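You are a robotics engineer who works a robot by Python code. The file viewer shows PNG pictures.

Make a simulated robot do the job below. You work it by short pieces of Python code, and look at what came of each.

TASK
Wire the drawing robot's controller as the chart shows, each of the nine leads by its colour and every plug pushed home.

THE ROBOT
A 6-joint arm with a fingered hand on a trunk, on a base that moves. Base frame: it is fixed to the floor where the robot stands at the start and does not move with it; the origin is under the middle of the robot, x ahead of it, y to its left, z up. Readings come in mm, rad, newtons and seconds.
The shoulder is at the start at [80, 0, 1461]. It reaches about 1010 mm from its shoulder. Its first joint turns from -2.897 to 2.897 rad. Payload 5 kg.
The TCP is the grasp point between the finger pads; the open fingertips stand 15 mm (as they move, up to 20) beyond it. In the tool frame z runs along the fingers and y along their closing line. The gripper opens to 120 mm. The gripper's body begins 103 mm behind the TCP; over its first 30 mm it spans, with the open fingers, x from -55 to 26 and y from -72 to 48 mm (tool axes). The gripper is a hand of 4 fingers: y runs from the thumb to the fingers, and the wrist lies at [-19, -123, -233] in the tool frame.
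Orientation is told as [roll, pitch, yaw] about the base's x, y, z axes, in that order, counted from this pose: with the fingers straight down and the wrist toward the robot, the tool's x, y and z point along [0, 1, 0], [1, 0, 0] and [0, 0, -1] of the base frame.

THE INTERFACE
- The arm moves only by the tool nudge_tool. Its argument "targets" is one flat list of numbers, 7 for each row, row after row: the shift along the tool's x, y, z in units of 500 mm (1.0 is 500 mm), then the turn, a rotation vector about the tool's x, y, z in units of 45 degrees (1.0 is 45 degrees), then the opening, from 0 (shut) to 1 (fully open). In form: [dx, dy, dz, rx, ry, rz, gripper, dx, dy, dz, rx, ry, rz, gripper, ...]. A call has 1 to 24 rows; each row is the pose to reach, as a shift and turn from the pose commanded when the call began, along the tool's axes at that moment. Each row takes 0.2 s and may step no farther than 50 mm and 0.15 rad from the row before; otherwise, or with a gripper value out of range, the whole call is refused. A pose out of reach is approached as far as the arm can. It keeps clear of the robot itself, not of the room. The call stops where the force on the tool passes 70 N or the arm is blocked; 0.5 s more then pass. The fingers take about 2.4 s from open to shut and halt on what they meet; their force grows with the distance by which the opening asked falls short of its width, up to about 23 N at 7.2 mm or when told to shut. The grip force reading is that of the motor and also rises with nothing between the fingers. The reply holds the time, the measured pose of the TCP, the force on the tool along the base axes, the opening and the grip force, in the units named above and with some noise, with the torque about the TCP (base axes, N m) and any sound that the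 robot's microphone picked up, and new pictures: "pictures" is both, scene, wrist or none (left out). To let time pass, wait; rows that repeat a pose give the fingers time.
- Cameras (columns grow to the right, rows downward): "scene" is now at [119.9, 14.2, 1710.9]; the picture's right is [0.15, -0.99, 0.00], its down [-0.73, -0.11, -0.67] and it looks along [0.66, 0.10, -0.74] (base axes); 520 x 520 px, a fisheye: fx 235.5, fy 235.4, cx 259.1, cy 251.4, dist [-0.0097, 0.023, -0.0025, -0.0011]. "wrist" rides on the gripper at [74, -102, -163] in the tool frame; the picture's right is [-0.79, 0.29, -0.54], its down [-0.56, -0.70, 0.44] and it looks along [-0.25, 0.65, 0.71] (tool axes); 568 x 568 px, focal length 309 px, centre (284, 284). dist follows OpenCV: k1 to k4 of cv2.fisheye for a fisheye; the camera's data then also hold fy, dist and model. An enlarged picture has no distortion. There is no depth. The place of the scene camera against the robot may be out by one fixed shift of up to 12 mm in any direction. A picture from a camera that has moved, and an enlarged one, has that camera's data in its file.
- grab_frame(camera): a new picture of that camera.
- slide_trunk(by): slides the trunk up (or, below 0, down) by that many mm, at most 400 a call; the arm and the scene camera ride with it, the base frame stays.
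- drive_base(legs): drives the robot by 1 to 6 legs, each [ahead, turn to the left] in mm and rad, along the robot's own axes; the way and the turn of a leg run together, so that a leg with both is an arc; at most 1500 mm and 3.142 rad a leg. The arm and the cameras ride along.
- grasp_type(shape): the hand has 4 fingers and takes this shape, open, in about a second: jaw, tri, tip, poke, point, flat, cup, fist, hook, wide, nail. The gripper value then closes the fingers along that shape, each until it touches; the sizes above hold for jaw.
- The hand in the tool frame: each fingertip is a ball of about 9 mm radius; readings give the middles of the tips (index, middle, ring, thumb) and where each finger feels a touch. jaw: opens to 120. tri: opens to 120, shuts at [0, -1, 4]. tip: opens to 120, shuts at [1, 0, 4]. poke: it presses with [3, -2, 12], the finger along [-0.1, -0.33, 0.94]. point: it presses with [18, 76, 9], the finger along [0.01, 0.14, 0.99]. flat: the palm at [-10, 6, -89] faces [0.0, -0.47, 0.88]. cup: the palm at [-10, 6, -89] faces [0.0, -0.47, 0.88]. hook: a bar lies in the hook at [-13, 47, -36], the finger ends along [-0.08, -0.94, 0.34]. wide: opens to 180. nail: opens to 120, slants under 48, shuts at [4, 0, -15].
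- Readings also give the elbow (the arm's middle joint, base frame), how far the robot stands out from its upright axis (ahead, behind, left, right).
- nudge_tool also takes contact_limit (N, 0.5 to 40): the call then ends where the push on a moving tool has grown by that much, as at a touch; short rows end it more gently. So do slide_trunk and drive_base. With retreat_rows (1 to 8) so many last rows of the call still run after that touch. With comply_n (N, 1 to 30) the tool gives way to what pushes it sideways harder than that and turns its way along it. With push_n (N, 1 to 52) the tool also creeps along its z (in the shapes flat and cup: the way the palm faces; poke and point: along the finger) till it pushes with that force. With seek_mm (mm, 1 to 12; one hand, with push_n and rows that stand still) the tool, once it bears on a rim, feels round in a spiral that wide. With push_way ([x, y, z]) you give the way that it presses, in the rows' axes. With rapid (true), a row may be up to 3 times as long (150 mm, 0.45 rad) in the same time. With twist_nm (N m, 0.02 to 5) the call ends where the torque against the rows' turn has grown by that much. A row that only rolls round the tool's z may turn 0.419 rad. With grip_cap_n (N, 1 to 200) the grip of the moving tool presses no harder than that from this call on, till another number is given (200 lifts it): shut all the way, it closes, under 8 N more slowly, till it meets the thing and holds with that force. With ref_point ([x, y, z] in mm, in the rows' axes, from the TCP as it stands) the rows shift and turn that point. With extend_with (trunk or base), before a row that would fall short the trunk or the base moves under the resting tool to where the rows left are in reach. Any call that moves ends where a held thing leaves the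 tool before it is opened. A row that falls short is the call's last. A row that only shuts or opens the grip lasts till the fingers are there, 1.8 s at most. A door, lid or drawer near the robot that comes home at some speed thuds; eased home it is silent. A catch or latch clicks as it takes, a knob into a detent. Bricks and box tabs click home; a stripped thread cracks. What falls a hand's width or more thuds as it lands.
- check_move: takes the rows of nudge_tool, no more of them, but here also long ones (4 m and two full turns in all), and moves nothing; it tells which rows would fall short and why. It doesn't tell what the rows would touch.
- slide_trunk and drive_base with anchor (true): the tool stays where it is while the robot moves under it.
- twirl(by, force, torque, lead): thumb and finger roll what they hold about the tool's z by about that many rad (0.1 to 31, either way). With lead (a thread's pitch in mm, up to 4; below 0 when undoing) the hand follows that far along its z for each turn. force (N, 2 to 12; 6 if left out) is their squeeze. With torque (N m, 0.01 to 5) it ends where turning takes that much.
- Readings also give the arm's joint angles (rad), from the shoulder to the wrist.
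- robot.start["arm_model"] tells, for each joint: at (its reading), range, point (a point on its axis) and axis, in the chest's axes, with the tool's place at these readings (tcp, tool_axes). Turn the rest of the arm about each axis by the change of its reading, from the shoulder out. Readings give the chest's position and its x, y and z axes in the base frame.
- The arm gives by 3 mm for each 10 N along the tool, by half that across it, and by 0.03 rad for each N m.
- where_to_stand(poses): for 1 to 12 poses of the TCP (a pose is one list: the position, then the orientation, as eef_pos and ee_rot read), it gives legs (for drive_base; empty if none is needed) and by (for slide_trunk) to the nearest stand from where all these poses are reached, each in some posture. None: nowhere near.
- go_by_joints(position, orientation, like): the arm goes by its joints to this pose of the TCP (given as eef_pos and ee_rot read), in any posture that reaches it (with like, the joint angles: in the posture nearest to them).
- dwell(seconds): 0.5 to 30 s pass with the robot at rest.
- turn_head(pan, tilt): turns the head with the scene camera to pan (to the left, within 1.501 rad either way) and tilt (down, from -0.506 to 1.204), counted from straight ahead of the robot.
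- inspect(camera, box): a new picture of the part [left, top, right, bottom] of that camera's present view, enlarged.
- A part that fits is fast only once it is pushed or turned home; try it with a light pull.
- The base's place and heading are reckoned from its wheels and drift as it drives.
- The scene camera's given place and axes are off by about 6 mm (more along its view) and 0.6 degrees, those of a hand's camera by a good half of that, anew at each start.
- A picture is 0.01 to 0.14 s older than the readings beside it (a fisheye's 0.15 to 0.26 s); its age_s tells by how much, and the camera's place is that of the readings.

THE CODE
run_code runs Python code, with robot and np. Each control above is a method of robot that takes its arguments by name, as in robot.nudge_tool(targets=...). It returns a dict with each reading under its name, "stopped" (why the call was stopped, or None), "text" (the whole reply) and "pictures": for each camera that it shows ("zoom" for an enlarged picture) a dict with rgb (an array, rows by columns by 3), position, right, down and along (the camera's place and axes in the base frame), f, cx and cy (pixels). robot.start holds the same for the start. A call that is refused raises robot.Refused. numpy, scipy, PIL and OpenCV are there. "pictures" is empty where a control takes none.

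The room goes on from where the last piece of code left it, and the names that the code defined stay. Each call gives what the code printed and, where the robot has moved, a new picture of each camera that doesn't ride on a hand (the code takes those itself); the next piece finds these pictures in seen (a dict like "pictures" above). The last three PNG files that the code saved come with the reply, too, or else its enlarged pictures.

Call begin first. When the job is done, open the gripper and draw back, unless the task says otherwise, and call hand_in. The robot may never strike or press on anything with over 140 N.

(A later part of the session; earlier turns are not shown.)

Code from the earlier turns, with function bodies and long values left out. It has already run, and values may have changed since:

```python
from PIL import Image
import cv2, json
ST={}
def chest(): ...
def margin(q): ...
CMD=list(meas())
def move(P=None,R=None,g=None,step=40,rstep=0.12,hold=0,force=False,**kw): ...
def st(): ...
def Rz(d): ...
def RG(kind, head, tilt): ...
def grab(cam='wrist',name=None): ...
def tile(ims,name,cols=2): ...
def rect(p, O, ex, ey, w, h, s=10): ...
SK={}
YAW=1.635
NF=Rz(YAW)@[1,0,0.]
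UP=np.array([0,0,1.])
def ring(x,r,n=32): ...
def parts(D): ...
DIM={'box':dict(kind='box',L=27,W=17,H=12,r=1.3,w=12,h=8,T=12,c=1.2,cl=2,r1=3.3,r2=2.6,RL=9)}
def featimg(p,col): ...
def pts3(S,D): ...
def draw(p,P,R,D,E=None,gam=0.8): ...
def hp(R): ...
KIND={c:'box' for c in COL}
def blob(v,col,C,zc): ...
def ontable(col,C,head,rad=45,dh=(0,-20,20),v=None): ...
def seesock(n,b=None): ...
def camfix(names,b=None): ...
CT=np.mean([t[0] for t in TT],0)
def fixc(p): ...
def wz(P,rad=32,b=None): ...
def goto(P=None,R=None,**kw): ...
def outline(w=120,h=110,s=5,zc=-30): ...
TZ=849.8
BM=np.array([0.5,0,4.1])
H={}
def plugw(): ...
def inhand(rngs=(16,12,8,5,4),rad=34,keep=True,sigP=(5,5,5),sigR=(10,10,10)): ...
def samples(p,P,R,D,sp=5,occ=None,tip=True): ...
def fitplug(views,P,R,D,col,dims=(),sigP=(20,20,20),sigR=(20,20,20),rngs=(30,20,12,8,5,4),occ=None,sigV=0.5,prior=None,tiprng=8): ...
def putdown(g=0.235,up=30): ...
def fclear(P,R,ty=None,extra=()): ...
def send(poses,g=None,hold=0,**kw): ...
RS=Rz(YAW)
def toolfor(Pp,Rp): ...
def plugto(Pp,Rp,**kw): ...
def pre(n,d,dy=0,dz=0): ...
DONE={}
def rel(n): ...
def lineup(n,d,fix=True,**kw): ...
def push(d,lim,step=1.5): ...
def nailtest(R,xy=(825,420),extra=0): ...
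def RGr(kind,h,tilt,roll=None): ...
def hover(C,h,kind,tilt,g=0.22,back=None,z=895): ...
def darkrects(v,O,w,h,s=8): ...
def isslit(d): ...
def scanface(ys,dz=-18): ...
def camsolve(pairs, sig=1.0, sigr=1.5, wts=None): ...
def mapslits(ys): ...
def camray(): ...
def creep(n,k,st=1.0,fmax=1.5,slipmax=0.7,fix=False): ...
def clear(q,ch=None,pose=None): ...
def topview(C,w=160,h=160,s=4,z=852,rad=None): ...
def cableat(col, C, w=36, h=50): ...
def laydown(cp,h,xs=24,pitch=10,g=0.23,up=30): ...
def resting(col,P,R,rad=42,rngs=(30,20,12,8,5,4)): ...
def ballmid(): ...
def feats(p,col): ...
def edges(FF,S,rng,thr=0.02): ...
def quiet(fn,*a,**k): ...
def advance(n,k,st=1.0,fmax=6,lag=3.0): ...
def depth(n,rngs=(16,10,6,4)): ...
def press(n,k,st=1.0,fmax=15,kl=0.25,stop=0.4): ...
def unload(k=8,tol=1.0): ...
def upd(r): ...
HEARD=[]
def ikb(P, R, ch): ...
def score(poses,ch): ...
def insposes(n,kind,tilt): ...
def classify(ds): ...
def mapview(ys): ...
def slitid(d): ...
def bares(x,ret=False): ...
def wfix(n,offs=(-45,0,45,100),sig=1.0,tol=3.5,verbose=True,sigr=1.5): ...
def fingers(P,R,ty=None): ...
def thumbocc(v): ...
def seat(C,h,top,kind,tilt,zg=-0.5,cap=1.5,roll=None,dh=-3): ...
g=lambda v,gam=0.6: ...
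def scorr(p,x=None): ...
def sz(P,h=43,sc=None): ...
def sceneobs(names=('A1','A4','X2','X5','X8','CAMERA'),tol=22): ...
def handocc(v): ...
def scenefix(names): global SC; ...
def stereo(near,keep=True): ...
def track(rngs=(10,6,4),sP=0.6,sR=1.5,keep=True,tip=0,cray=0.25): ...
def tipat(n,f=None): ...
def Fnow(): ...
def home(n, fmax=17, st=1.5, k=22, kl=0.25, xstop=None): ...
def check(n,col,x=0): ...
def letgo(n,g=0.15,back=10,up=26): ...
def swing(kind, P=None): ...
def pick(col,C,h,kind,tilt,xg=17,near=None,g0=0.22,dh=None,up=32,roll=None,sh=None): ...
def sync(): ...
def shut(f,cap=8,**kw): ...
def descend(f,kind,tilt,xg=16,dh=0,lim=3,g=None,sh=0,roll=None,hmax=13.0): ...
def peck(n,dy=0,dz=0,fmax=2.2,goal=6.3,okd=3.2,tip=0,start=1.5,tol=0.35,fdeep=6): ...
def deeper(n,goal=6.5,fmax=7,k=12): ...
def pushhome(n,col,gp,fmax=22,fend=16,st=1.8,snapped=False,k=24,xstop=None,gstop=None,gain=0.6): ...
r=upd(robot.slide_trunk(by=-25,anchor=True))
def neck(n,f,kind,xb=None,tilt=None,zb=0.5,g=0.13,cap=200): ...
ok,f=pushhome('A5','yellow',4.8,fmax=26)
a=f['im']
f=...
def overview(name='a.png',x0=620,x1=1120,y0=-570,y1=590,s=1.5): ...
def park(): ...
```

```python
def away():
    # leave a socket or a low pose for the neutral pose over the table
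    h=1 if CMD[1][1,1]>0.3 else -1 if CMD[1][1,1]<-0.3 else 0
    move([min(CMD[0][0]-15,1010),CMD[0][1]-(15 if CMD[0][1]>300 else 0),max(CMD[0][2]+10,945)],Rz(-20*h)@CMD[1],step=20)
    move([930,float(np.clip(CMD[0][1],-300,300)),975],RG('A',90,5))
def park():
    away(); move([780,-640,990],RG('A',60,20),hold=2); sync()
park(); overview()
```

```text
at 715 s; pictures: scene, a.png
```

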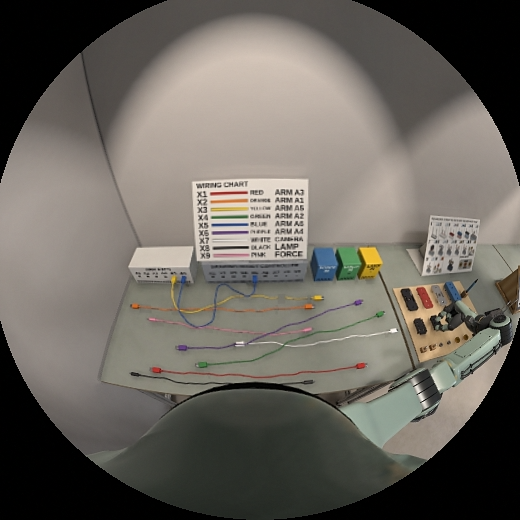

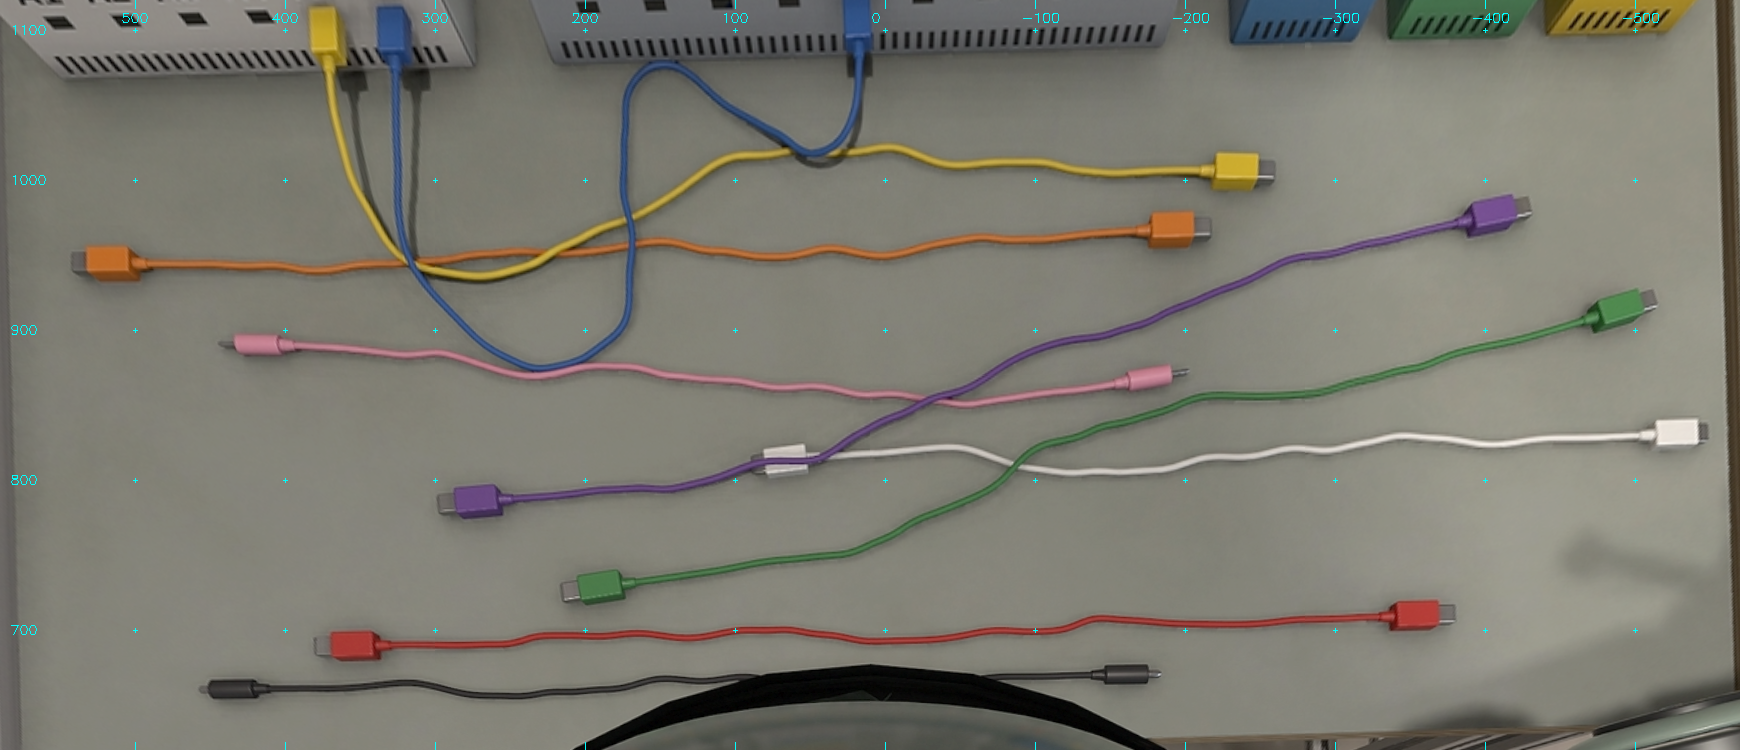

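```python
def seat(C,h,top,kind,tilt,zg=0.0,cap=1.5,roll=None,dh=-3,hold_cap=11):
    D=DIM[KIND[H['col']]]; Rp=Rz(h); xg=-(H['R'].T@(BM-H['P']))[0]
    Pp=np.array([C[0],C[1],top+D['H']/2])+Rp[:,0]*xg
    plugto(Pp+UP*16,Rp,step=15,rstep=0.08); plugto(Pp+UP*3.5,Rp,step=5)
    r=move(CMD[0]-UP*7,contact_limit=2.0,step=1); dz=plugw()[0][2]-Pp[2]; print('rest',round(dz,1),r['contact_force'])
    a=inhand(rngs=(10,6,4),keep=False)['im']
    roll=(-3 if kind=='A' else 3) if roll is None else roll
    P,R=plugw(); Pp=np.array([P[0],P[1],Pp[2]])
    Rt=RGr(kind,h+dh,tilt,roll); Tt=Pp+Rp@[-xg,0,zg]-Rt@ballmid()
    r=move(hold=4,grip_cap_n=cap)
    r=move(Tt,Rt,step=1.0,rstep=0.04,contact_limit=9,hold=2); print('slid',r['finger_gap'],r['gripper_force'],r['contact_force'])
    H.update(P=CMD[1].T@(Pp-CMD[0]),R=CMD[1].T@Rp); b=wz(Pp-Rp[:,0]*8,34)
    r=move(hold=8,grip_cap_n=hold_cap); print('tight',r['finger_gap'],r['gripper_force'],r['contact_force'])
    move(CMD[0]+UP*25,step=6,hold=2); f=inhand(rngs=(24,16,12,8,5,4),sigR=(4,4,4),sigP=(3,2,2)); print(ST['finger_gap'],ST['gripper_force'],f['sd'])
    return [a,b,f['im']]
move([930,-230,960],RG('B',-80,20)); hover([965,-191],-88,'B',30); wfix('X9'); fo=ontable('orange',[965,-191],-88)
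ims=pick('yellow',[1005,-232],-89,'B',30,xg=16,near='X9')
ims+=seat(fo['C'],fo['h'],TZ+14.15,'B',38,zg=0.8)[1:]; ims+=stereo('X9'); tile(ims,'a.png',3)
```

```text
fix [-0.89 -0.64 -1.96] [ 5.88  1.42 -0.87] 28 ['X7', 'X9'] res 0.04 0.11
orange centre [ 963.88 -189.36  857.03] hpr [-88.9   0.3  -0.2] fit 118 143 0.3 to face 124.6
fix [ 1.86  1.31 -0.96] [-0.21  0.62  1.86] 19 ['X9'] res 0.04 0.09
yellow centre [1002.24 -231.38  857.09] hpr [-91.9   0.1  -0.1] fit 125 142 0.36 to face 87.5
STOPPED: stopped in row 4: the force on the tool changed by as much a
ball height 13.2 touch [None, None, None, [3.7, -27.7, 16.7]] F [0.3, -0.1, 1.3]
gap 13.2 gf 7.5 tips [2.1, 16.6, 5.1] [1.0, -14.6, 2.4] touch [[0.6, 8.9, 4.1], None, None, [-0.5, -8.3, 4.3]]
lifted 13.2 [[1.0, 9.3, 5.4], None, None, [-1.2, -7.8, 3.9]]
in hand: hpr [-92.8   0.1  -2.3] ball in plug [-15.35  -0.9    5.15] change [-0.42  1.05  0.74 -2.17  0.01 -0.96] fit 63 67 0.32
STOPPED: stopped in row 6: the force on the tool changed by as much a
rest -0.1 [-0.1, -0.2, 1.5]
in hand: hpr [-86.   -2.7  -2.6] ball in plug [-11.58   1.77   2.5 ] change [-3.78 -2.92  2.86 -2.75  2.9   3.33] fit 49 68 0.35
slid 14.1 1.7 [-0.2, 0.5, 1.3]
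tight 14.1 11.1 [-0.2, 0.6, -0.2]
in hand: hpr [-93.4   2.4  -1.4] ball in plug [-15.65  -0.92   1.73] change [ 0.7   0.12 -0.8  -1.53 -2.34 -4.55] fit 60 71 0.29
12.7 11.1 [0.41 0.37 0.28 0.57 0.62 0.95]
fix [ 0.84  0.68 -0.9 ] [1.13 1.35 0.66] 28 ['X7', 'X9'] res 0.03 0.06
scene fix [-0.27 -0.08  0.33  0.31 -0.02 -0.26] 81 0.13
stereo: hpr [-92.6   2.   -1.2] ball [-15.88  -1.18   1.92] change [ 0.26  0.52 -0.28  0.45  0.03 -0.26] views differ [ 0.03 -0.08  0.01] fit 95 110 sd [0.3  0.36 0.39 0.39 0.39 0.58]
at 739 s; pictures: scene, a.png
```

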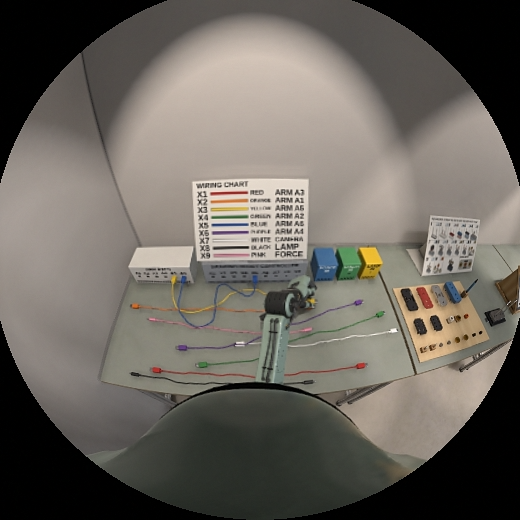

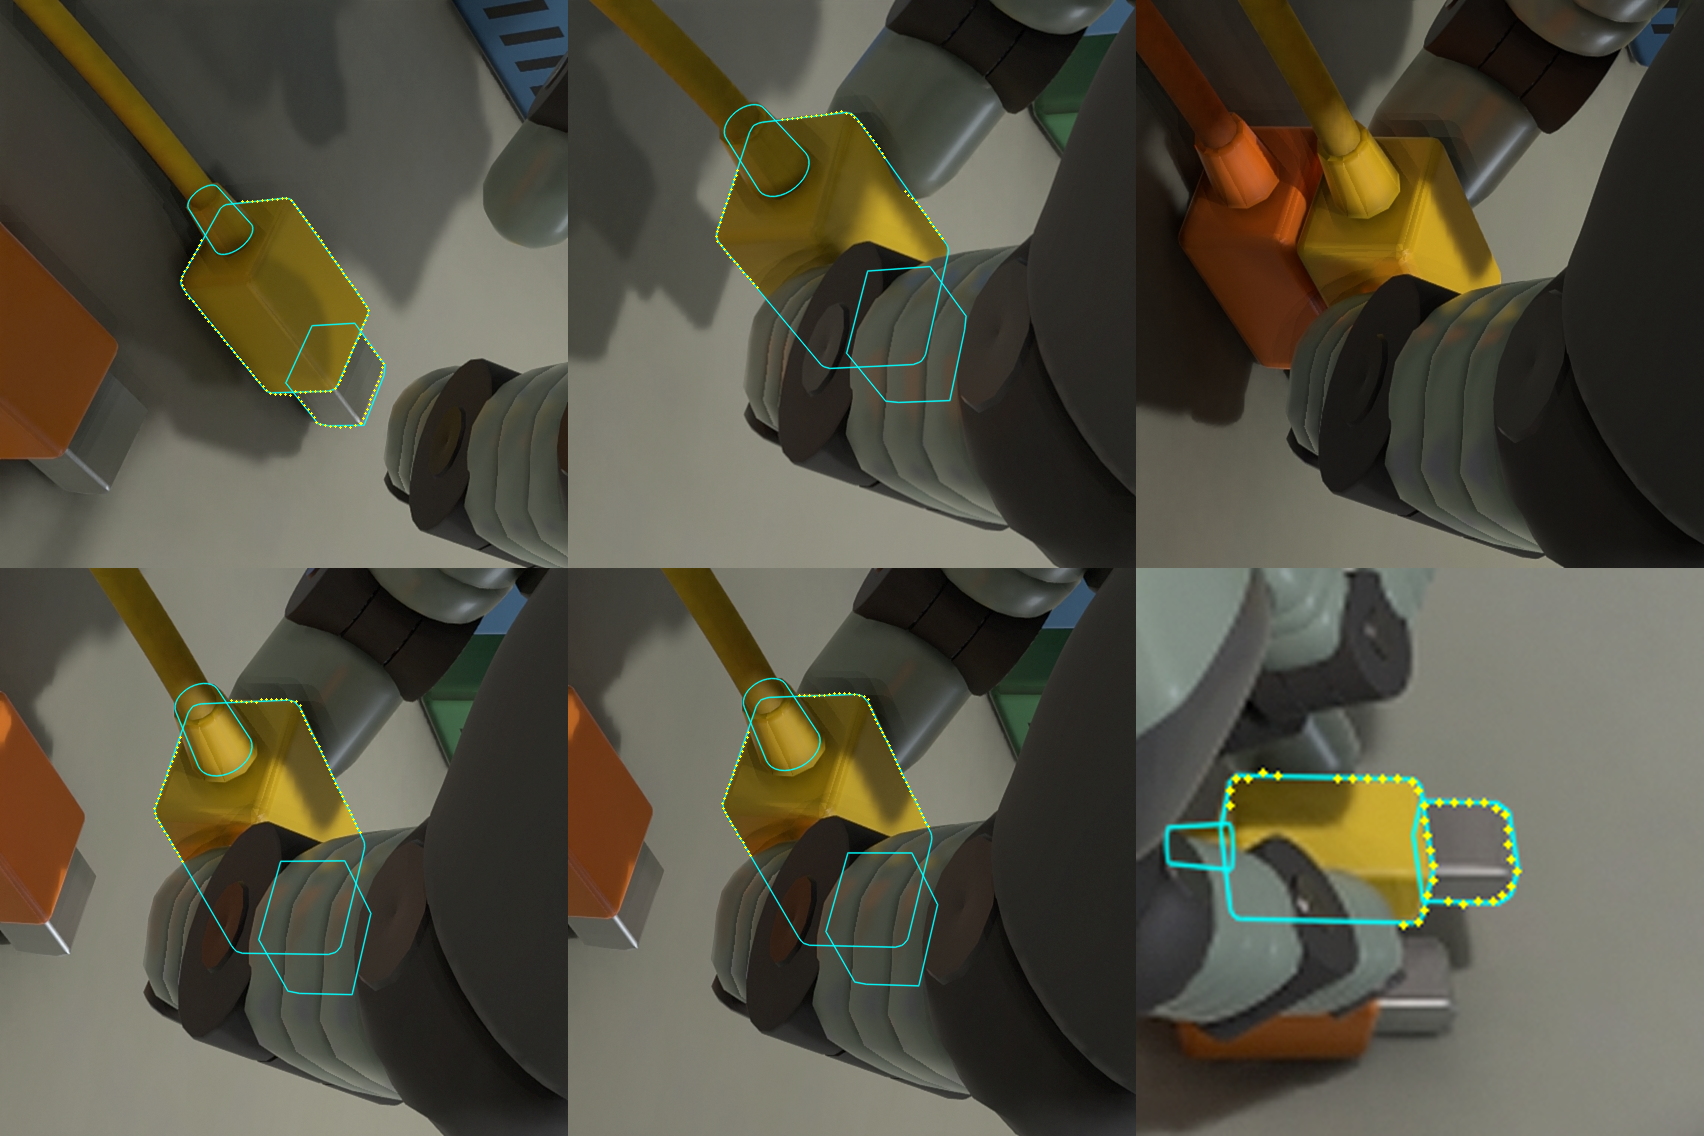

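```python
def enter(n,kind,pat=((0,0),(0,0.9),(0,-0.9),(1.2,0),(-1.2,0)),goal=7.0,fdeep=7):
    okd=2.2 if kind=='A' else 2.7
    for dy,dz in pat:
        ok,f=peck(n,dy,dz,okd=okd,goal=goal,fdeep=fdeep)
        if ok: return True,f
        move(CMD[0]-NF*6,step=3,hold=2); sync(); wfix(n,verbose=False); f=track(rngs=(16,10,6,4),sP=1,sR=3); print('after miss',f['x'][:6])
        if np.abs(f['x'][3:6]).max()>4: break
    return False,f
plugto([925,-90,915],Rz(-65),step=15,rstep=0.08); plugto([930,40,920],Rz(-30),step=15,rstep=0.08); plugto([985,101,915],Rz(-5),step=15,rstep=0.08)
plugto(pre('X3',14),RS,step=12,rstep=0.08,hold=3); sync(); wfix('X3')
f1=track(rngs=(16,10,6,4),sP=1,sR=2.5); print(f1['x'][:6],f1['good'],f1['n'])
ok,f2=enter('X3','B'); print(ok); tile([f1['im'],f2['im'],grab()],'a.png',3)
```

```text
fix [-0.99 -0.39 -0.44] [-0.39 -0.51  0.41] 18 ['X2', 'X4'] res 0.08 0.53
[-0.02 -0.17  0.08 -0.32  0.77 -0.3 ] 42 70
peck 0 0 start [-1.54 -0.33  0.13] [ 1.7 -0.1  0.7]
   cmd -0.7 tip [-0.63 -0.64  0.26] slip [ 0.  -0.   0.1 -0.  -0.  -0.5] F [-0.17  0.03 -0.27] 49
   cmd 0.4 tip [ 0.38 -0.52 -0.14] slip [-0.  -0.1  0.1  1.   0.5 -0.1] F [ 0.01  0.13 -0.25] 52
   cmd 1.3 tip [ 0.88 -0.11 -0.15] slip [-0.4 -0.2  0.1  2.2  2.5  0.6] F [-0.47  0.16  0.08] 61
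   cmd 1.8 tip [ 1.39 -0.06 -0.09] slip [-0.4 -0.1  0.1  2.3  2.5  0.4] F [-1.37  0.19 -0.28] 64
   cmd 2.3 tip [ 1.74  0.18 -0.14] slip [-0.5 -0.1  0.   2.3  2.8  0.6] F [-2.21  0.25 -0.36] 62
after miss [-0.08 -0.06  0.05 -0.71 -0.2  -0.42]
peck 0 0.9 start [-1.78  0.17  0.86] [ 0.2 -0.1 -0.1]
   cmd -0.7 tip [-0.71  0.05  0.78] slip [-0.  -0.   0.   0.  -0.  -0.1] F [ 0.07  0.29 -0.02] 62
   cmd -0.0 tip [-0.03  0.14  0.55] slip [-0.  -0.   0.  -0.1 -0.1 -0. ] F [-0.    0.22  0.12] 60
   cmd 1.0 tip [0.58 0.14 0.24] slip [-0.4 -0.1 -0.   0.5  2.1  0.2] F [-1.17  0.28 -0.19] 66
   cmd 1.7 tip [ 1.34  0.22 -0.02] slip [-0.4 -0.  -0.   0.8  1.   0.5] F [-1.95 -0.16  0.23] 64
   cmd 2.5 tip [2.1  0.19 0.01] slip [-0.4  0.  -0.1  1.1  1.   0.2] F [-3.24 -0.05  0.18] 64
after miss [-0.07 -0.12  0.12 -0.64  0.13  0.56]
peck 0 -0.9 start [-1.6   0.01 -0.79] [ 0.  -0.1 -0.4]
   cmd -0.7 tip [-1.11  0.13 -1.42] slip [-0.4  0.2 -0.3  1.4  0.9  0. ] F [-0.28  0.07  0.11] 53
   cmd 0.2 tip [-0.03 -0.13 -1.36] slip [-0.3  0.2 -0.3  1.   0.6 -0.6] F [ 0.05  0.37 -0.17] 54
   cmd 1.0 tip [ 1.1  -0.18  0.1 ] slip [ 0.1  0.3 -0.3  0.3 -2.2 -0.9] F [-0.22 -0.14  0.21] 52
   cmd 1.5 tip [ 1.44 -0.32  0.51] slip [-0.   0.4 -0.4 -1.1 -2.8 -1.4] F [-1.74  0.03  0.04] 54
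   cmd 2.4 tip [2.05 0.13 0.04] slip [-0.3  0.5 -0.6  0.3 -1.4 -0.7] F [-2.85  0.12  0.47] 42
after miss [-0.24  0.05 -0.05  0.44  0.42 -0.15]
peck 1.2 0 start [-1.51  0.99  0.29] [-0.3  0.2  0.1]
   cmd -0.8 tip [-0.91  0.69 -0.1 ] slip [-0.2 -0.1 -0.   0.4  0.8 -0.1] F [-0.67 -0.39 -0.04] 58
   cmd 0.1 tip [ 0.04  0.59 -0.26] slip [-0.1 -0.  -0.2  0.6  0.5 -1. ] F [-0.46 -1.01  0.05] 53
   cmd 0.5 tip [ 0.37  0.44 -0.07] slip [-0.1  0.  -0.2  0.3  0.5 -0.8] F [-1.26 -1.11  0.05] 64
   cmd 1.1 tip [ 1.02  0.31 -0.22] slip [-0.1  0.1 -0.4  0.8 -0.5 -1.7] F [-1.82 -1.42  0.4 ] 63
   cmd 1.1 tip [ 1.03  0.26 -0.15] slip [-0.   0.2 -0.4  0.9 -0.5 -1.8] F [-2.34 -1.29  0.46] 63
after miss [-0.23  0.22 -0.18 -2.48 -0.54 -0.28]
peck -1.2 0 start [-1.5  -0.94 -0.12] [ 0.2 -0.1  0.1]
   cmd -1.0 tip [-0.9  -1.65  0.15] slip [ 0.1  0.2  0.  -1.5 -0.6 -1.6] F [-0.01  0.18 -0.09] 48
   cmd -0.0 tip [ 0.06 -1.18  0.71] slip [ 0.1  0.2 -0.2 -1.9 -2.3 -1. ] F [-0.49  0.23  0.12] 48
   cmd 0.2 tip [-0.01 -1.19  0.31] slip [-0.2  0.3 -0.1  0.4 -1.   0.2] F [-1.49  1.27  0.05] 58
   cmd 1.0 tip [ 1.01 -0.93  0.76] slip [ 0.   0.5 -0.3 -1.9 -2.7 -0.7] F [-2.19  1.16  0.39] 53
   cmd 1.9 tip [ 1.6  -0.63  0.27] slip [-0.3  0.4 -0.3  0.7 -0.7 -0.3] F [-3.12  0.98  0.11] 66
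after miss [-0.12  0.08  0.14 -0.61  0.11 -0.06]
False
at 793 s; pictures: scene, a.png
```

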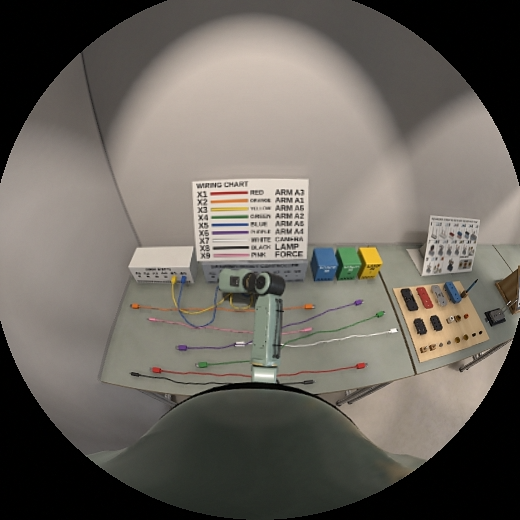

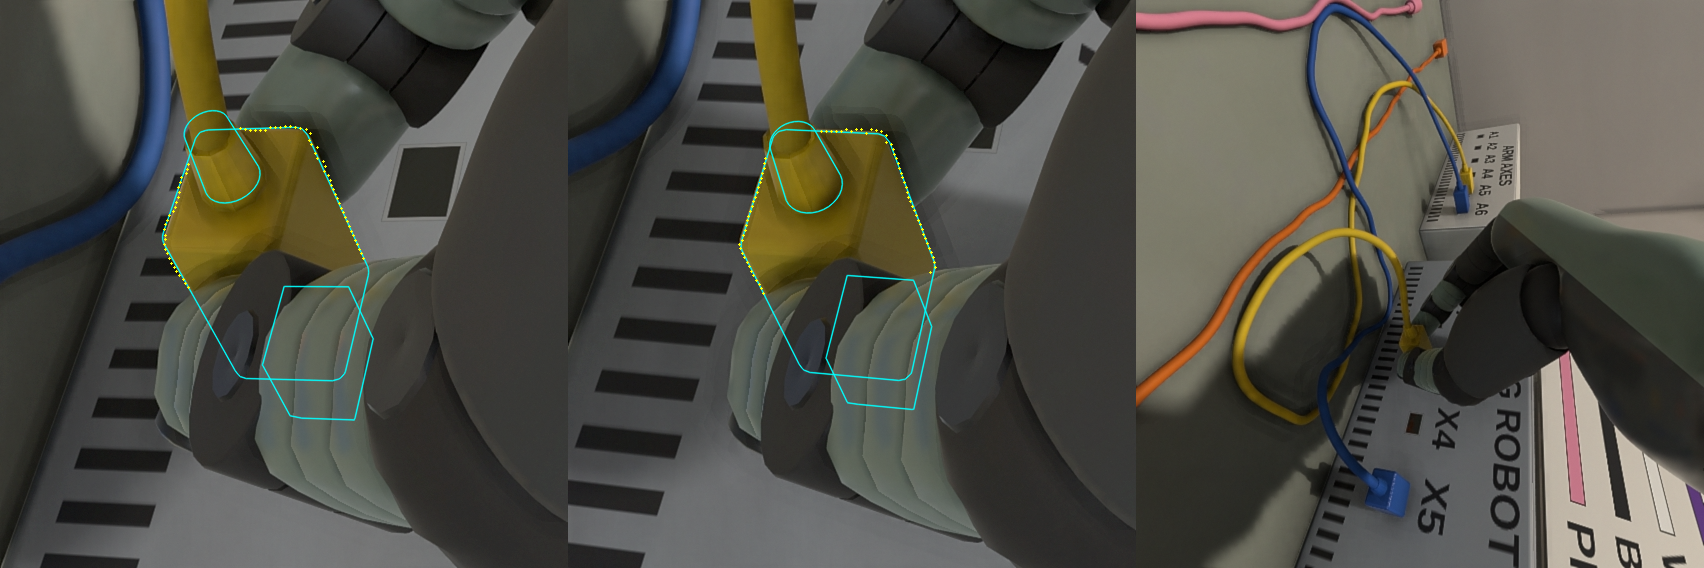

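```python
ok,f2=peck('X3',0.1,0,okd=1.0,goal=7,fdeep=7.5,fmax=2.5); print(ok); tile([f2['im'],grab()],'a.png',3)
```

```text
peck 0.1 0 start [-1.91  0.04  0.05] [0.  0.1 0.2]
   cmd -0.9 tip [-0.92 -0.32 -0.12] slip [-0.  -0.   0.  -0.1  0.2 -0.5] F [-0.08 -0.16  0.24] 54
   cmd 0.2 tip [-0.3   0.23 -0.2 ] slip [-0.5  0.3 -0.2 -0.2  0.3  0.4] F [-1.33 -0.65  0.33] 52
   cmd 0.7 tip [ 0.65 -0.84  0.93] slip [ 0.   0.2 -0.8 -0.1 -2.7 -1.8] F [-1.79 -0.21  0.37] 50
   cmd 1.1 tip [ 1.06 -0.8   0.64] slip [-0.   0.4 -0.8  0.9 -2.2 -2. ] F [-2.93 -0.06  0.64] 47
   cmd 1.4 tip [ 1.19 -0.43  0.29] slip [-0.2  0.4 -0.7  1.3 -0.8 -1.5] F [-4.79 -0.19  0.69] 47
   cmd 2.3 tip [ 1.83  0.12 -0.18] slip [-0.5  0.5 -0.7  2.2 -0.1 -0.4] F [-5.83  0.03  0.74] 62
   cmd 4.4 tip [ 4.04 -0.27  0.34] slip [-0.4  0.3 -0.2  0.7 -0.2  0.2] F [-5.82 -0.19  0.5 ] 55
   cmd 4.5 tip [ 4.04 -0.34  0.5 ] slip [-0.4  0.3 -0.2 -0.3 -0.2  0. ] F [-4.12 -0.59  0.35] 47
   cmd 5.2 tip [ 4.75 -0.38  0.52] slip [-0.4  0.2 -0.2  1.2  0.5  0.5] F [-5.59 -0.69  0.39] 59
   cmd 5.5 tip [ 5.16 -0.42  0.51] slip [-0.4  0.3 -0.2  1.  -0.3  0.3] F [-6.6  -0.49  0.82] 61
   cmd 6.1 tip [ 5.59 -0.01  0.33] slip [-0.5  0.5 -0.2  0.8 -0.6  0.5] F [-8.38 -0.27  1.33] 64
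True
at 807 s; pictures: scene, a.png
```

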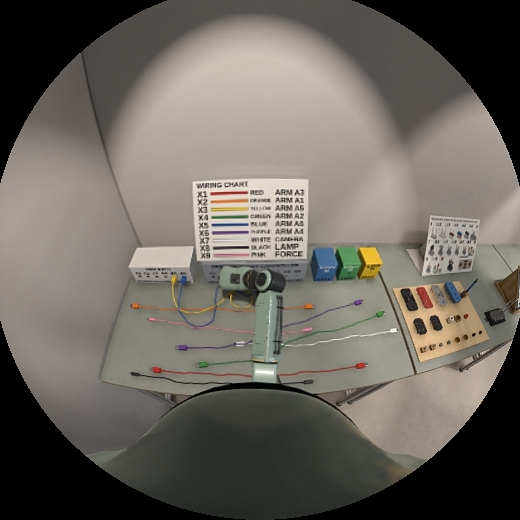

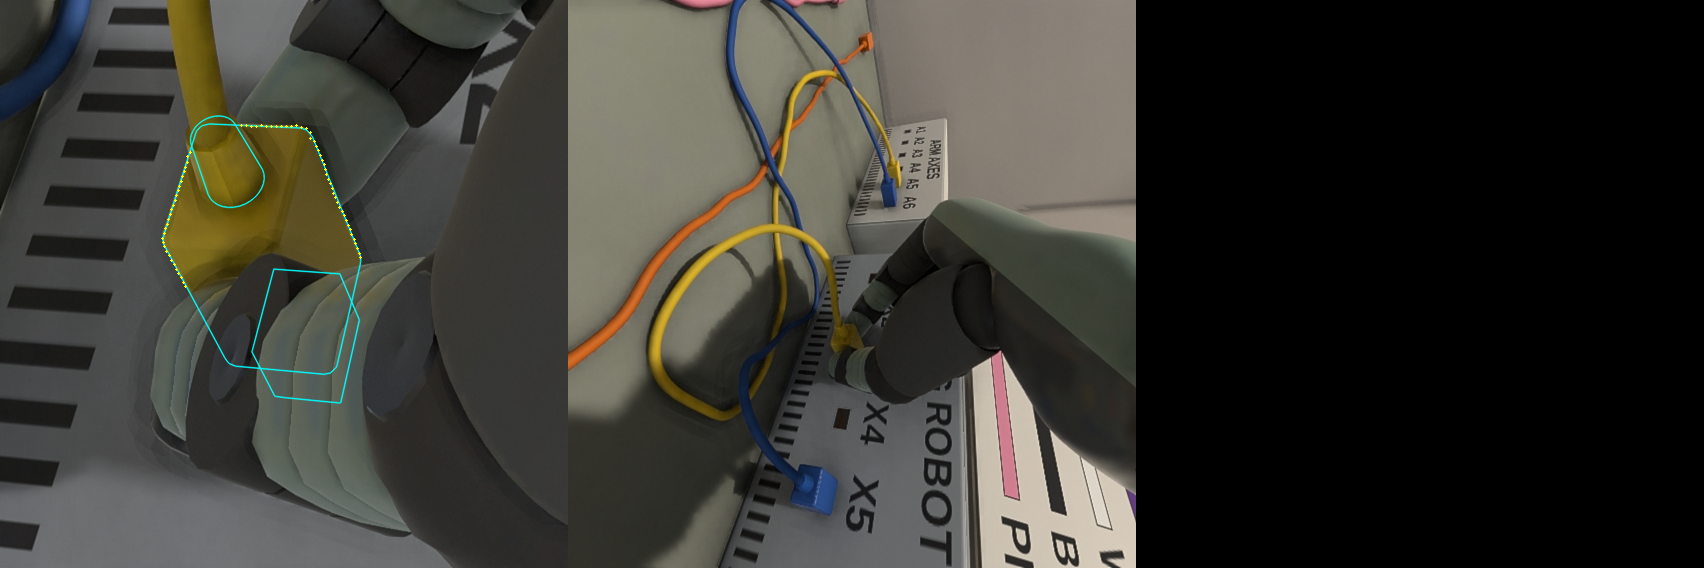

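```python
def release(n,col,kind,gp=6):
    unload(); sync(); move(g=0.21,hold=4,force=True)
    if kind=='B': move(CMD[0]+UP*14,step=5,force=True); move(CMD[0]+UP*16,hold=2,force=True)
    else: move(CMD[0]+UP*14-NF*6,step=5,force=True); move(CMD[0]+UP*10-NF*24,hold=2,force=True)
    sync(); DONE[n]=col; return check(n,col,gp)
def pushblind(n,fmax=26,fend=16,st=1.8,k=20,xstop=-29,zb=1.0):
    h0=len(HEARD); ns=0
    for i in range(k):
        sync(); quiet(wfix,n); ft=np.array(ST['fingertips']); m=np.r_[(ft[0,0]+ft[3,0])/2*0.5+0.4,(ft[0,1]+ft[3,1])/2,4.0]
        b=RS.T@(CMD[0]+CMD[1]@m-SK[n]); F=Fnow(); sn=len(HEARD)>h0; print('  tips',b.round(1),'F',F,ft[0],ft[3])
        if (sn and -F[0]>fend) or ns>1 or b[0]>xstop: break
        lat=np.clip(-(b[1:]-[0,zb])*0.5,-.8,.8); lat=np.where((np.abs(F[1:])>3.5)&(lat*F[1:]<0),0,lat)
        dx=st if -F[0]<fmax else 0; ns+=dx==0
        move(CMD[0]+RS@np.r_[dx,lat],hold=3,force=True)
    return len(HEARD)>h0
f=release('X3','yellow','B',7); a=f['im']
neck('X3',f,'B',zb=1.2,xb=36.5); b=wz(SK['X3']-NF*30,40); tile([a,b,grab()],'a.png',3)
```

```text
unloaded [0.72, -0.21, 0.04]
CHECK X3 yellow gap 6.0 [-0.57  0.59] [-1.2  0.7 -0.2] 111 127
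neck [2.8, 9.1, 4.5] [-0.1, -10.3, 3.0] [[3.0, 2.3, 4.1], None, None, [-0.8, -5.4, 5.3]] [-0.6  -0.6   0.28] 9.9
at 818 s; pictures: scene, a.png
```

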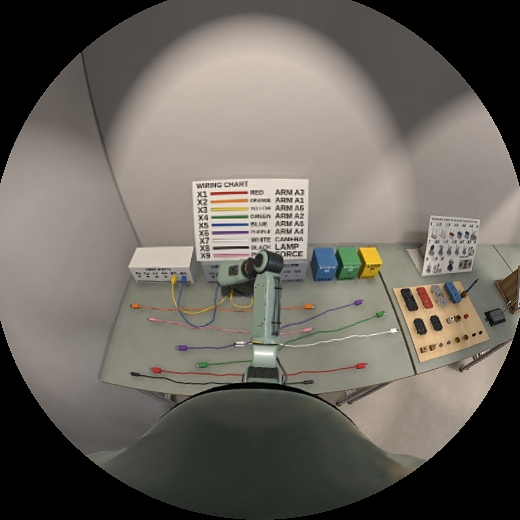

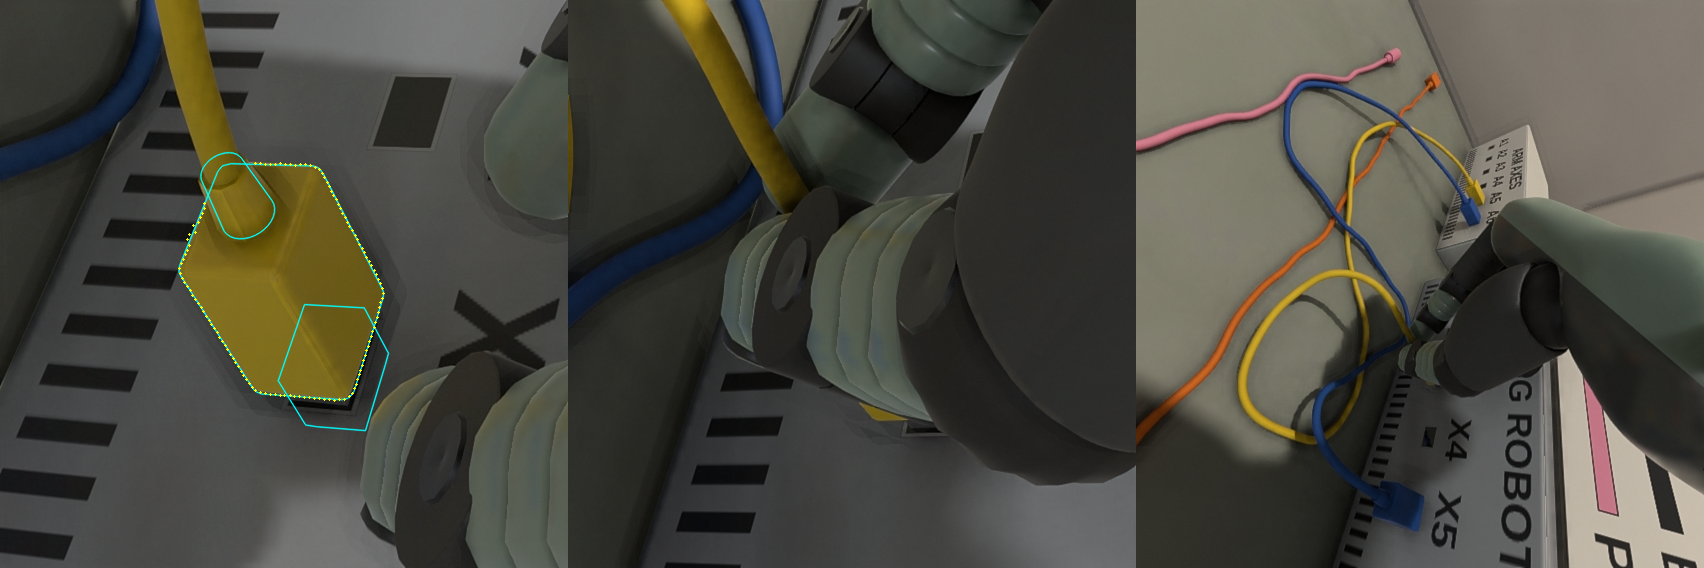

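```python
ok=pushblind('X3'); print(ok); a=wz(SK['X3']-NF*25,40)
unload(); sync(); move(g=0.15,hold=4,force=True); move(CMD[0]+UP*20,step=5,force=True); move(CMD[0]+UP*18+NF*5,RGr('B',0,36),hold=2); sync(); f=check('X3','yellow'); tile([a,f['im'],grab()],'a.png',3)
```

```text
tips [-42.1   1.7   2.4] F [-0.6  -0.6   0.28] [2.8 9.1 4.5] [ -0.1 -10.3   3. ]
  tips [-42.    0.6   2.3] F [-4.01 -1.25  0.5 ] [2.7 7.7 5.4] [  1.2 -11.    2.5]
  tips [-41.8   0.6   2.1] F [-6.67 -0.73  0.38] [2.7 7.7 5.4] [  1.2 -11.    2.5]
  tips [-41.1  -0.1   1.1] F [-10.2   -0.41   0.27] [2.7 7.7 5.4] [  1.2 -11.    2.5]
  tips [-40.5  -0.3   1. ] F [-10.87  -0.45   0.44] [2.7 7.7 5.4] [  1.2 -11.    2.5]
  tips [-37.8  -0.    1.3] F [-10.25   0.15   0.47] [2.7 7.7 5.4] [  1.2 -11.    2.5]
  >> HEARD snap at 823.0
  tips [-36.1  -0.7   1.5] F [-10.43  -0.13   1.42] [2.7 7.7 5.4] [  1.2 -11.    2.5]
  tips [-35.9  -0.6   1.3] F [-13.95  -0.78   2.26] [2.7 7.7 5.4] [  1.2 -11.    2.5]
  tips [-35.8  -0.6   1.1] F [-16.17  -2.28   2.48] [3.  7.  4.5] [  2.7 -11.3   2.9]
True
unloaded [-0.84, -1.2, 0.18]
CHECK X3 yellow gap 0.4 [-0.58  0.73] [-0.5  0.8 -1.8] 102 125
at 837 s; pictures: scene, a.png
```

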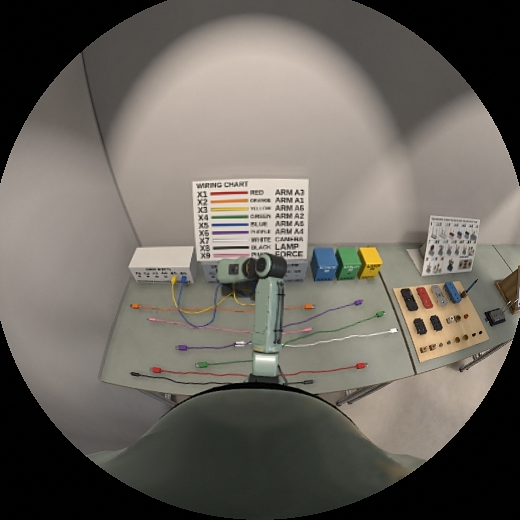

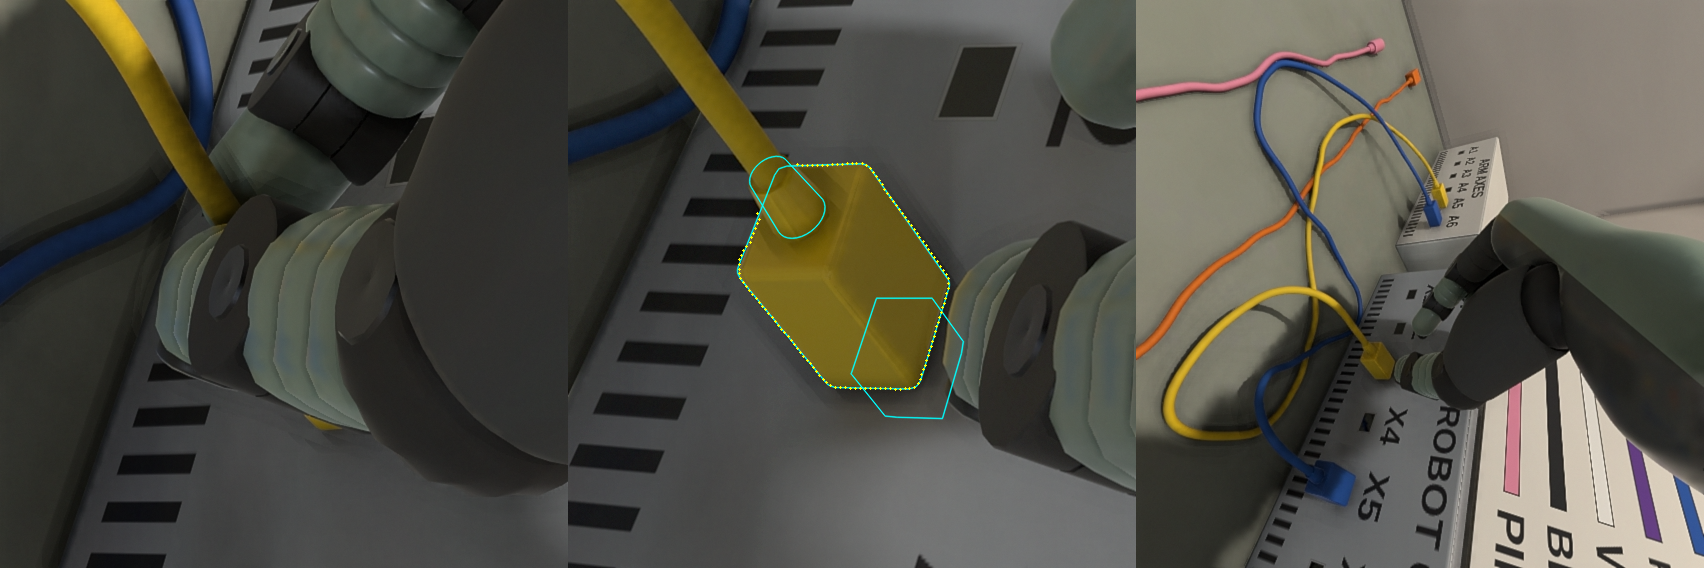

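```python
def feas(P,R,z=None):
    c,C=chest(); c=c.copy()
    if z: c[2]=z
    q=ikb(np.array(P,float),R,(c,C)); return None if q is None else (q.round(2).tolist(),round(margin(q),2),clear(q,(c,C)))
for P in ([960,450,864],[900,480,864],[820,450,864]):
    for h in (30,45,60,75,90): print(P,h,feas(P,RGr('B',h,36)))
for h in (0,15,30): print('A',h,feas([960,440,864],RG('A',h,15)),feas([960,440,864],RG('A',h,25)))
```

```text
[960, 450, 864] 30 ([-0.53, 0.41, 1.39, 0.73, -1.24, -1.8], 0.76, (10, 'table', 'tt'))
[960, 450, 864] 45 ([-0.49, 0.52, 1.22, 0.85, -1.41, -2.07], 0.6, (10, 'table', 'tt'))
[960, 450, 864] 60 ([-0.46, 0.66, 0.97, 0.91, -1.56, -2.33], 0.44, (10, 'table', 'tt'))
[960, 450, 864] 75 ([-0.46, 0.88, 0.55, 0.89, -1.65, -2.65], 0.35, (10, 'table', 'tt'))
[960, 450, 864] 90 None
[900, 480, 864] 30 ([-0.65, 0.33, 1.52, 0.66, -1.21, -1.68], 0.8, (10, 'table', 'tt'))
[900, 480, 864] 45 ([-0.59, 0.42, 1.38, 0.81, -1.38, -1.95], 0.63, (10, 'table', 'tt'))
[900, 480, 864] 60 ([-0.56, 0.54, 1.18, 0.9, -1.55, -2.2], 0.46, (10, 'table', 'tt'))
[900, 480, 864] 75 ([-0.55, 0.69, 0.91, 0.91, -1.69, -2.46], 0.32, (10, 'table', 'tt'))
[900, 480, 864] 90 ([-0.56, 0.95, 0.39, 0.84, -1.72, -2.82], 0.18, (10, 'table', 'tt'))
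[820, 450, 864] 30 ([-0.7, 0.13, 1.79, 0.61, -1.24, -1.58], 0.77, (10, 'table', 'tt'))
[820, 450, 864] 45 ([-0.63, 0.21, 1.69, 0.78, -1.42, -1.85], 0.59, (10, 'table', 'tt'))
[820, 450, 864] 60 ([-0.59, 0.32, 1.54, 0.89, -1.61, -2.08], 0.4, (10, 'table', 'tt'))
[820, 450, 864] 75 ([-0.58, 0.44, 1.35, 0.93, -1.78, -2.29], 0.23, (10, 'table', 'tt'))
[820, 450, 864] 90 ([-0.59, 0.57, 1.13, 0.91, -1.92, -2.52], 0.08, (10, 'table', 'tt'))
A 0 None ([-0.97, 0.98, 0.38, -0.67, -1.71, 2.72], 0.28, (-35, 'wall', 'L3'))
A 15 ([-0.94, 0.84, 0.72, -0.66, -1.77, 2.28], 0.23, (-10, 'wall', 'L3')) ([-0.98, 0.72, 0.89, -0.76, -1.74, 2.35], 0.27, (-1, 'wall', 'L3'))
A 30 ([-0.94, 0.68, 1.01, -0.7, -1.72, 1.98], 0.29, (10, 'table', 'it')) ([-0.96, 0.57, 1.15, -0.76, -1.63, 2.07], 0.37, (10, 'table', 'it'))
at 837 s; pictures: none, as the robot has not moved
```

```python
away(); PK=[]; P0=np.array([890,420,856.]); OC=[]
for d,h,t in [((0,-45,40),90,33),((-45,-20,40),45,25),((35,-45,40),130,20)]:
    goto(P0+d,RG('A',h,t),g=0.25); wfix('A3'); PK.append(wz(P0,38)); OC.append(thumbocc(PK[-1]))
DIM['pink']=dict(kind='cyl',L=30,W=12,H=12,r=1.2,w=3.5,h=3.5,T=12,c=1.0,cl=2,r1=3.6,r2=2.8,RL=9); KIND['pink']='pink'
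c=blob(PK[0],'pink',P0,856); print(c)
f=fitplug(PK,c+[0,15,0],Rz(92),DIM['pink'],'pink',dims=('L','W','r'),sigR=(.01,5,20),tiprng=0,sigV=0.4); print(f['P'],hp(f['R']),f['D'],f['o'],f['good'],f['n'],f['med'])
tile([draw(v,f['P']+f['o'][i],f['R'],f['D'],f['E'][i]) for i,v in enumerate(PK)],'a.png',3); fpk=f
```

```text
fix [-0.08 -0.03  0.37] [-0.13 -0.88  1.21] 33 ['A1', 'A2', 'A3', 'A4'] res 0.05 0.1
fix [0.32 0.51 0.11] [ 0.4  -1.46  0.6 ] 34 ['A1', 'A2', 'A3', 'A4'] res 0.05 0.12
fix [-0.69  0.37 -0.32] [-0.53 -0.3   0.26] 11 ['A1', 'A2'] res 0.05 0.11
[888.75 413.98 856.  ]
[888.97 429.42 856.19] [89.   0.6  0. ] {'kind': 'cyl', 'L': np.float64(28.588417808194038), 'W': np.float64(12.548885799167872), 'H': 12, 'r': np.float64(1.0081956997114465), 'w': 3.5, 'h': 3.5, 'T': 12, 'c': 1.0, 'cl': 2, 'r1': 3.6, 'r2': 2.8, 'RL': 9} [[-0.12 -0.16  0.33]
 [-0.24 -0.1   0.48]
 [ 0.36  0.26 -0.81]] 301 322 0.3274383863430959
at 849 s; pictures: scene, a.png
```

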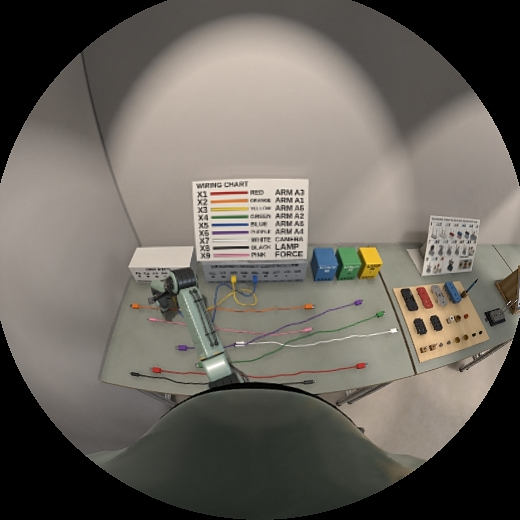

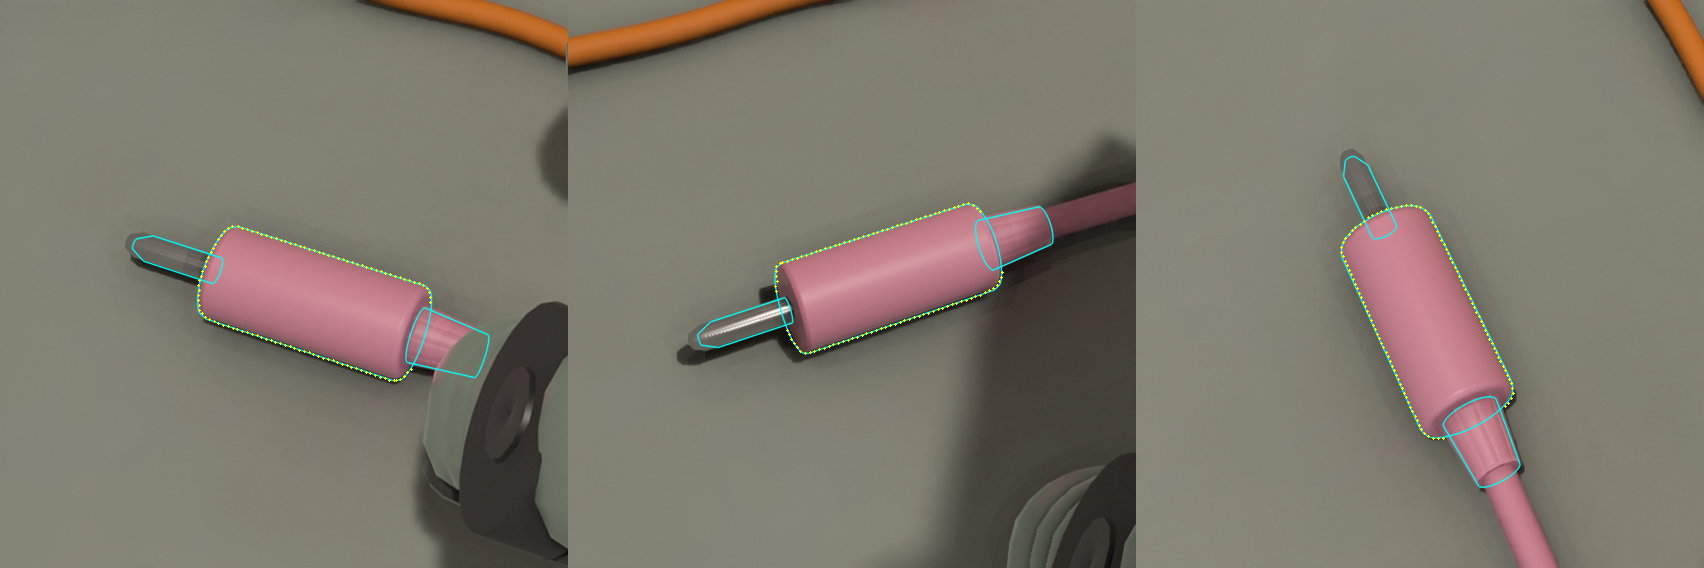

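```python
import inspect as _i
DIM['pink'].update(L=28.6,W=12.55,H=12.55,r=1.0,w=3.5,h=3.5,T=13.2,r1=3.8,r2=2.8)
print(SK); print(BM,CT)
park(); im=overview()
```

```text
{'X1': array([1077.87,  185.39,  899.9 ]), 'X2': array([1079.07,  143.42,  899.9 ]), 'X3': array([1080.26,  101.46,  899.9 ]), 'X4': array([1081.46,   59.5 ,  899.9 ]), 'X5': array([1082.65,   17.53,  899.9 ]), 'X6': array([1083.85,  -24.43,  899.9 ]), 'X7': array([1085.04,  -66.39,  899.9 ]), 'X8': array([1086.24, -108.36,  899.9 ]), 'X9': array([1087.43, -150.32,  899.9 ]), 'A6': array([1074.42,  307.37,  899.88]), 'A1': array([1068.4 ,  517.44,  899.88]), 'A2': array([1069.61,  475.42,  899.88]), 'A3': array([1070.81,  433.41,  899.88]), 'A4': array([1072.01,  391.39,  899.88]), 'A5': array([1073.21,  349.38,  899.88]), 'FORCE': array([1090.95, -272.86,  899.9 ]), 'CAMERA': array([1093.94, -377.66,  899.9 ]), 'LAMP': array([1096.93, -482.44,  899.9 ])}
[0.5 0.  4.1] [  74.86 -110.09 -166.35]
at 857 s; pictures: scene, a.png
```

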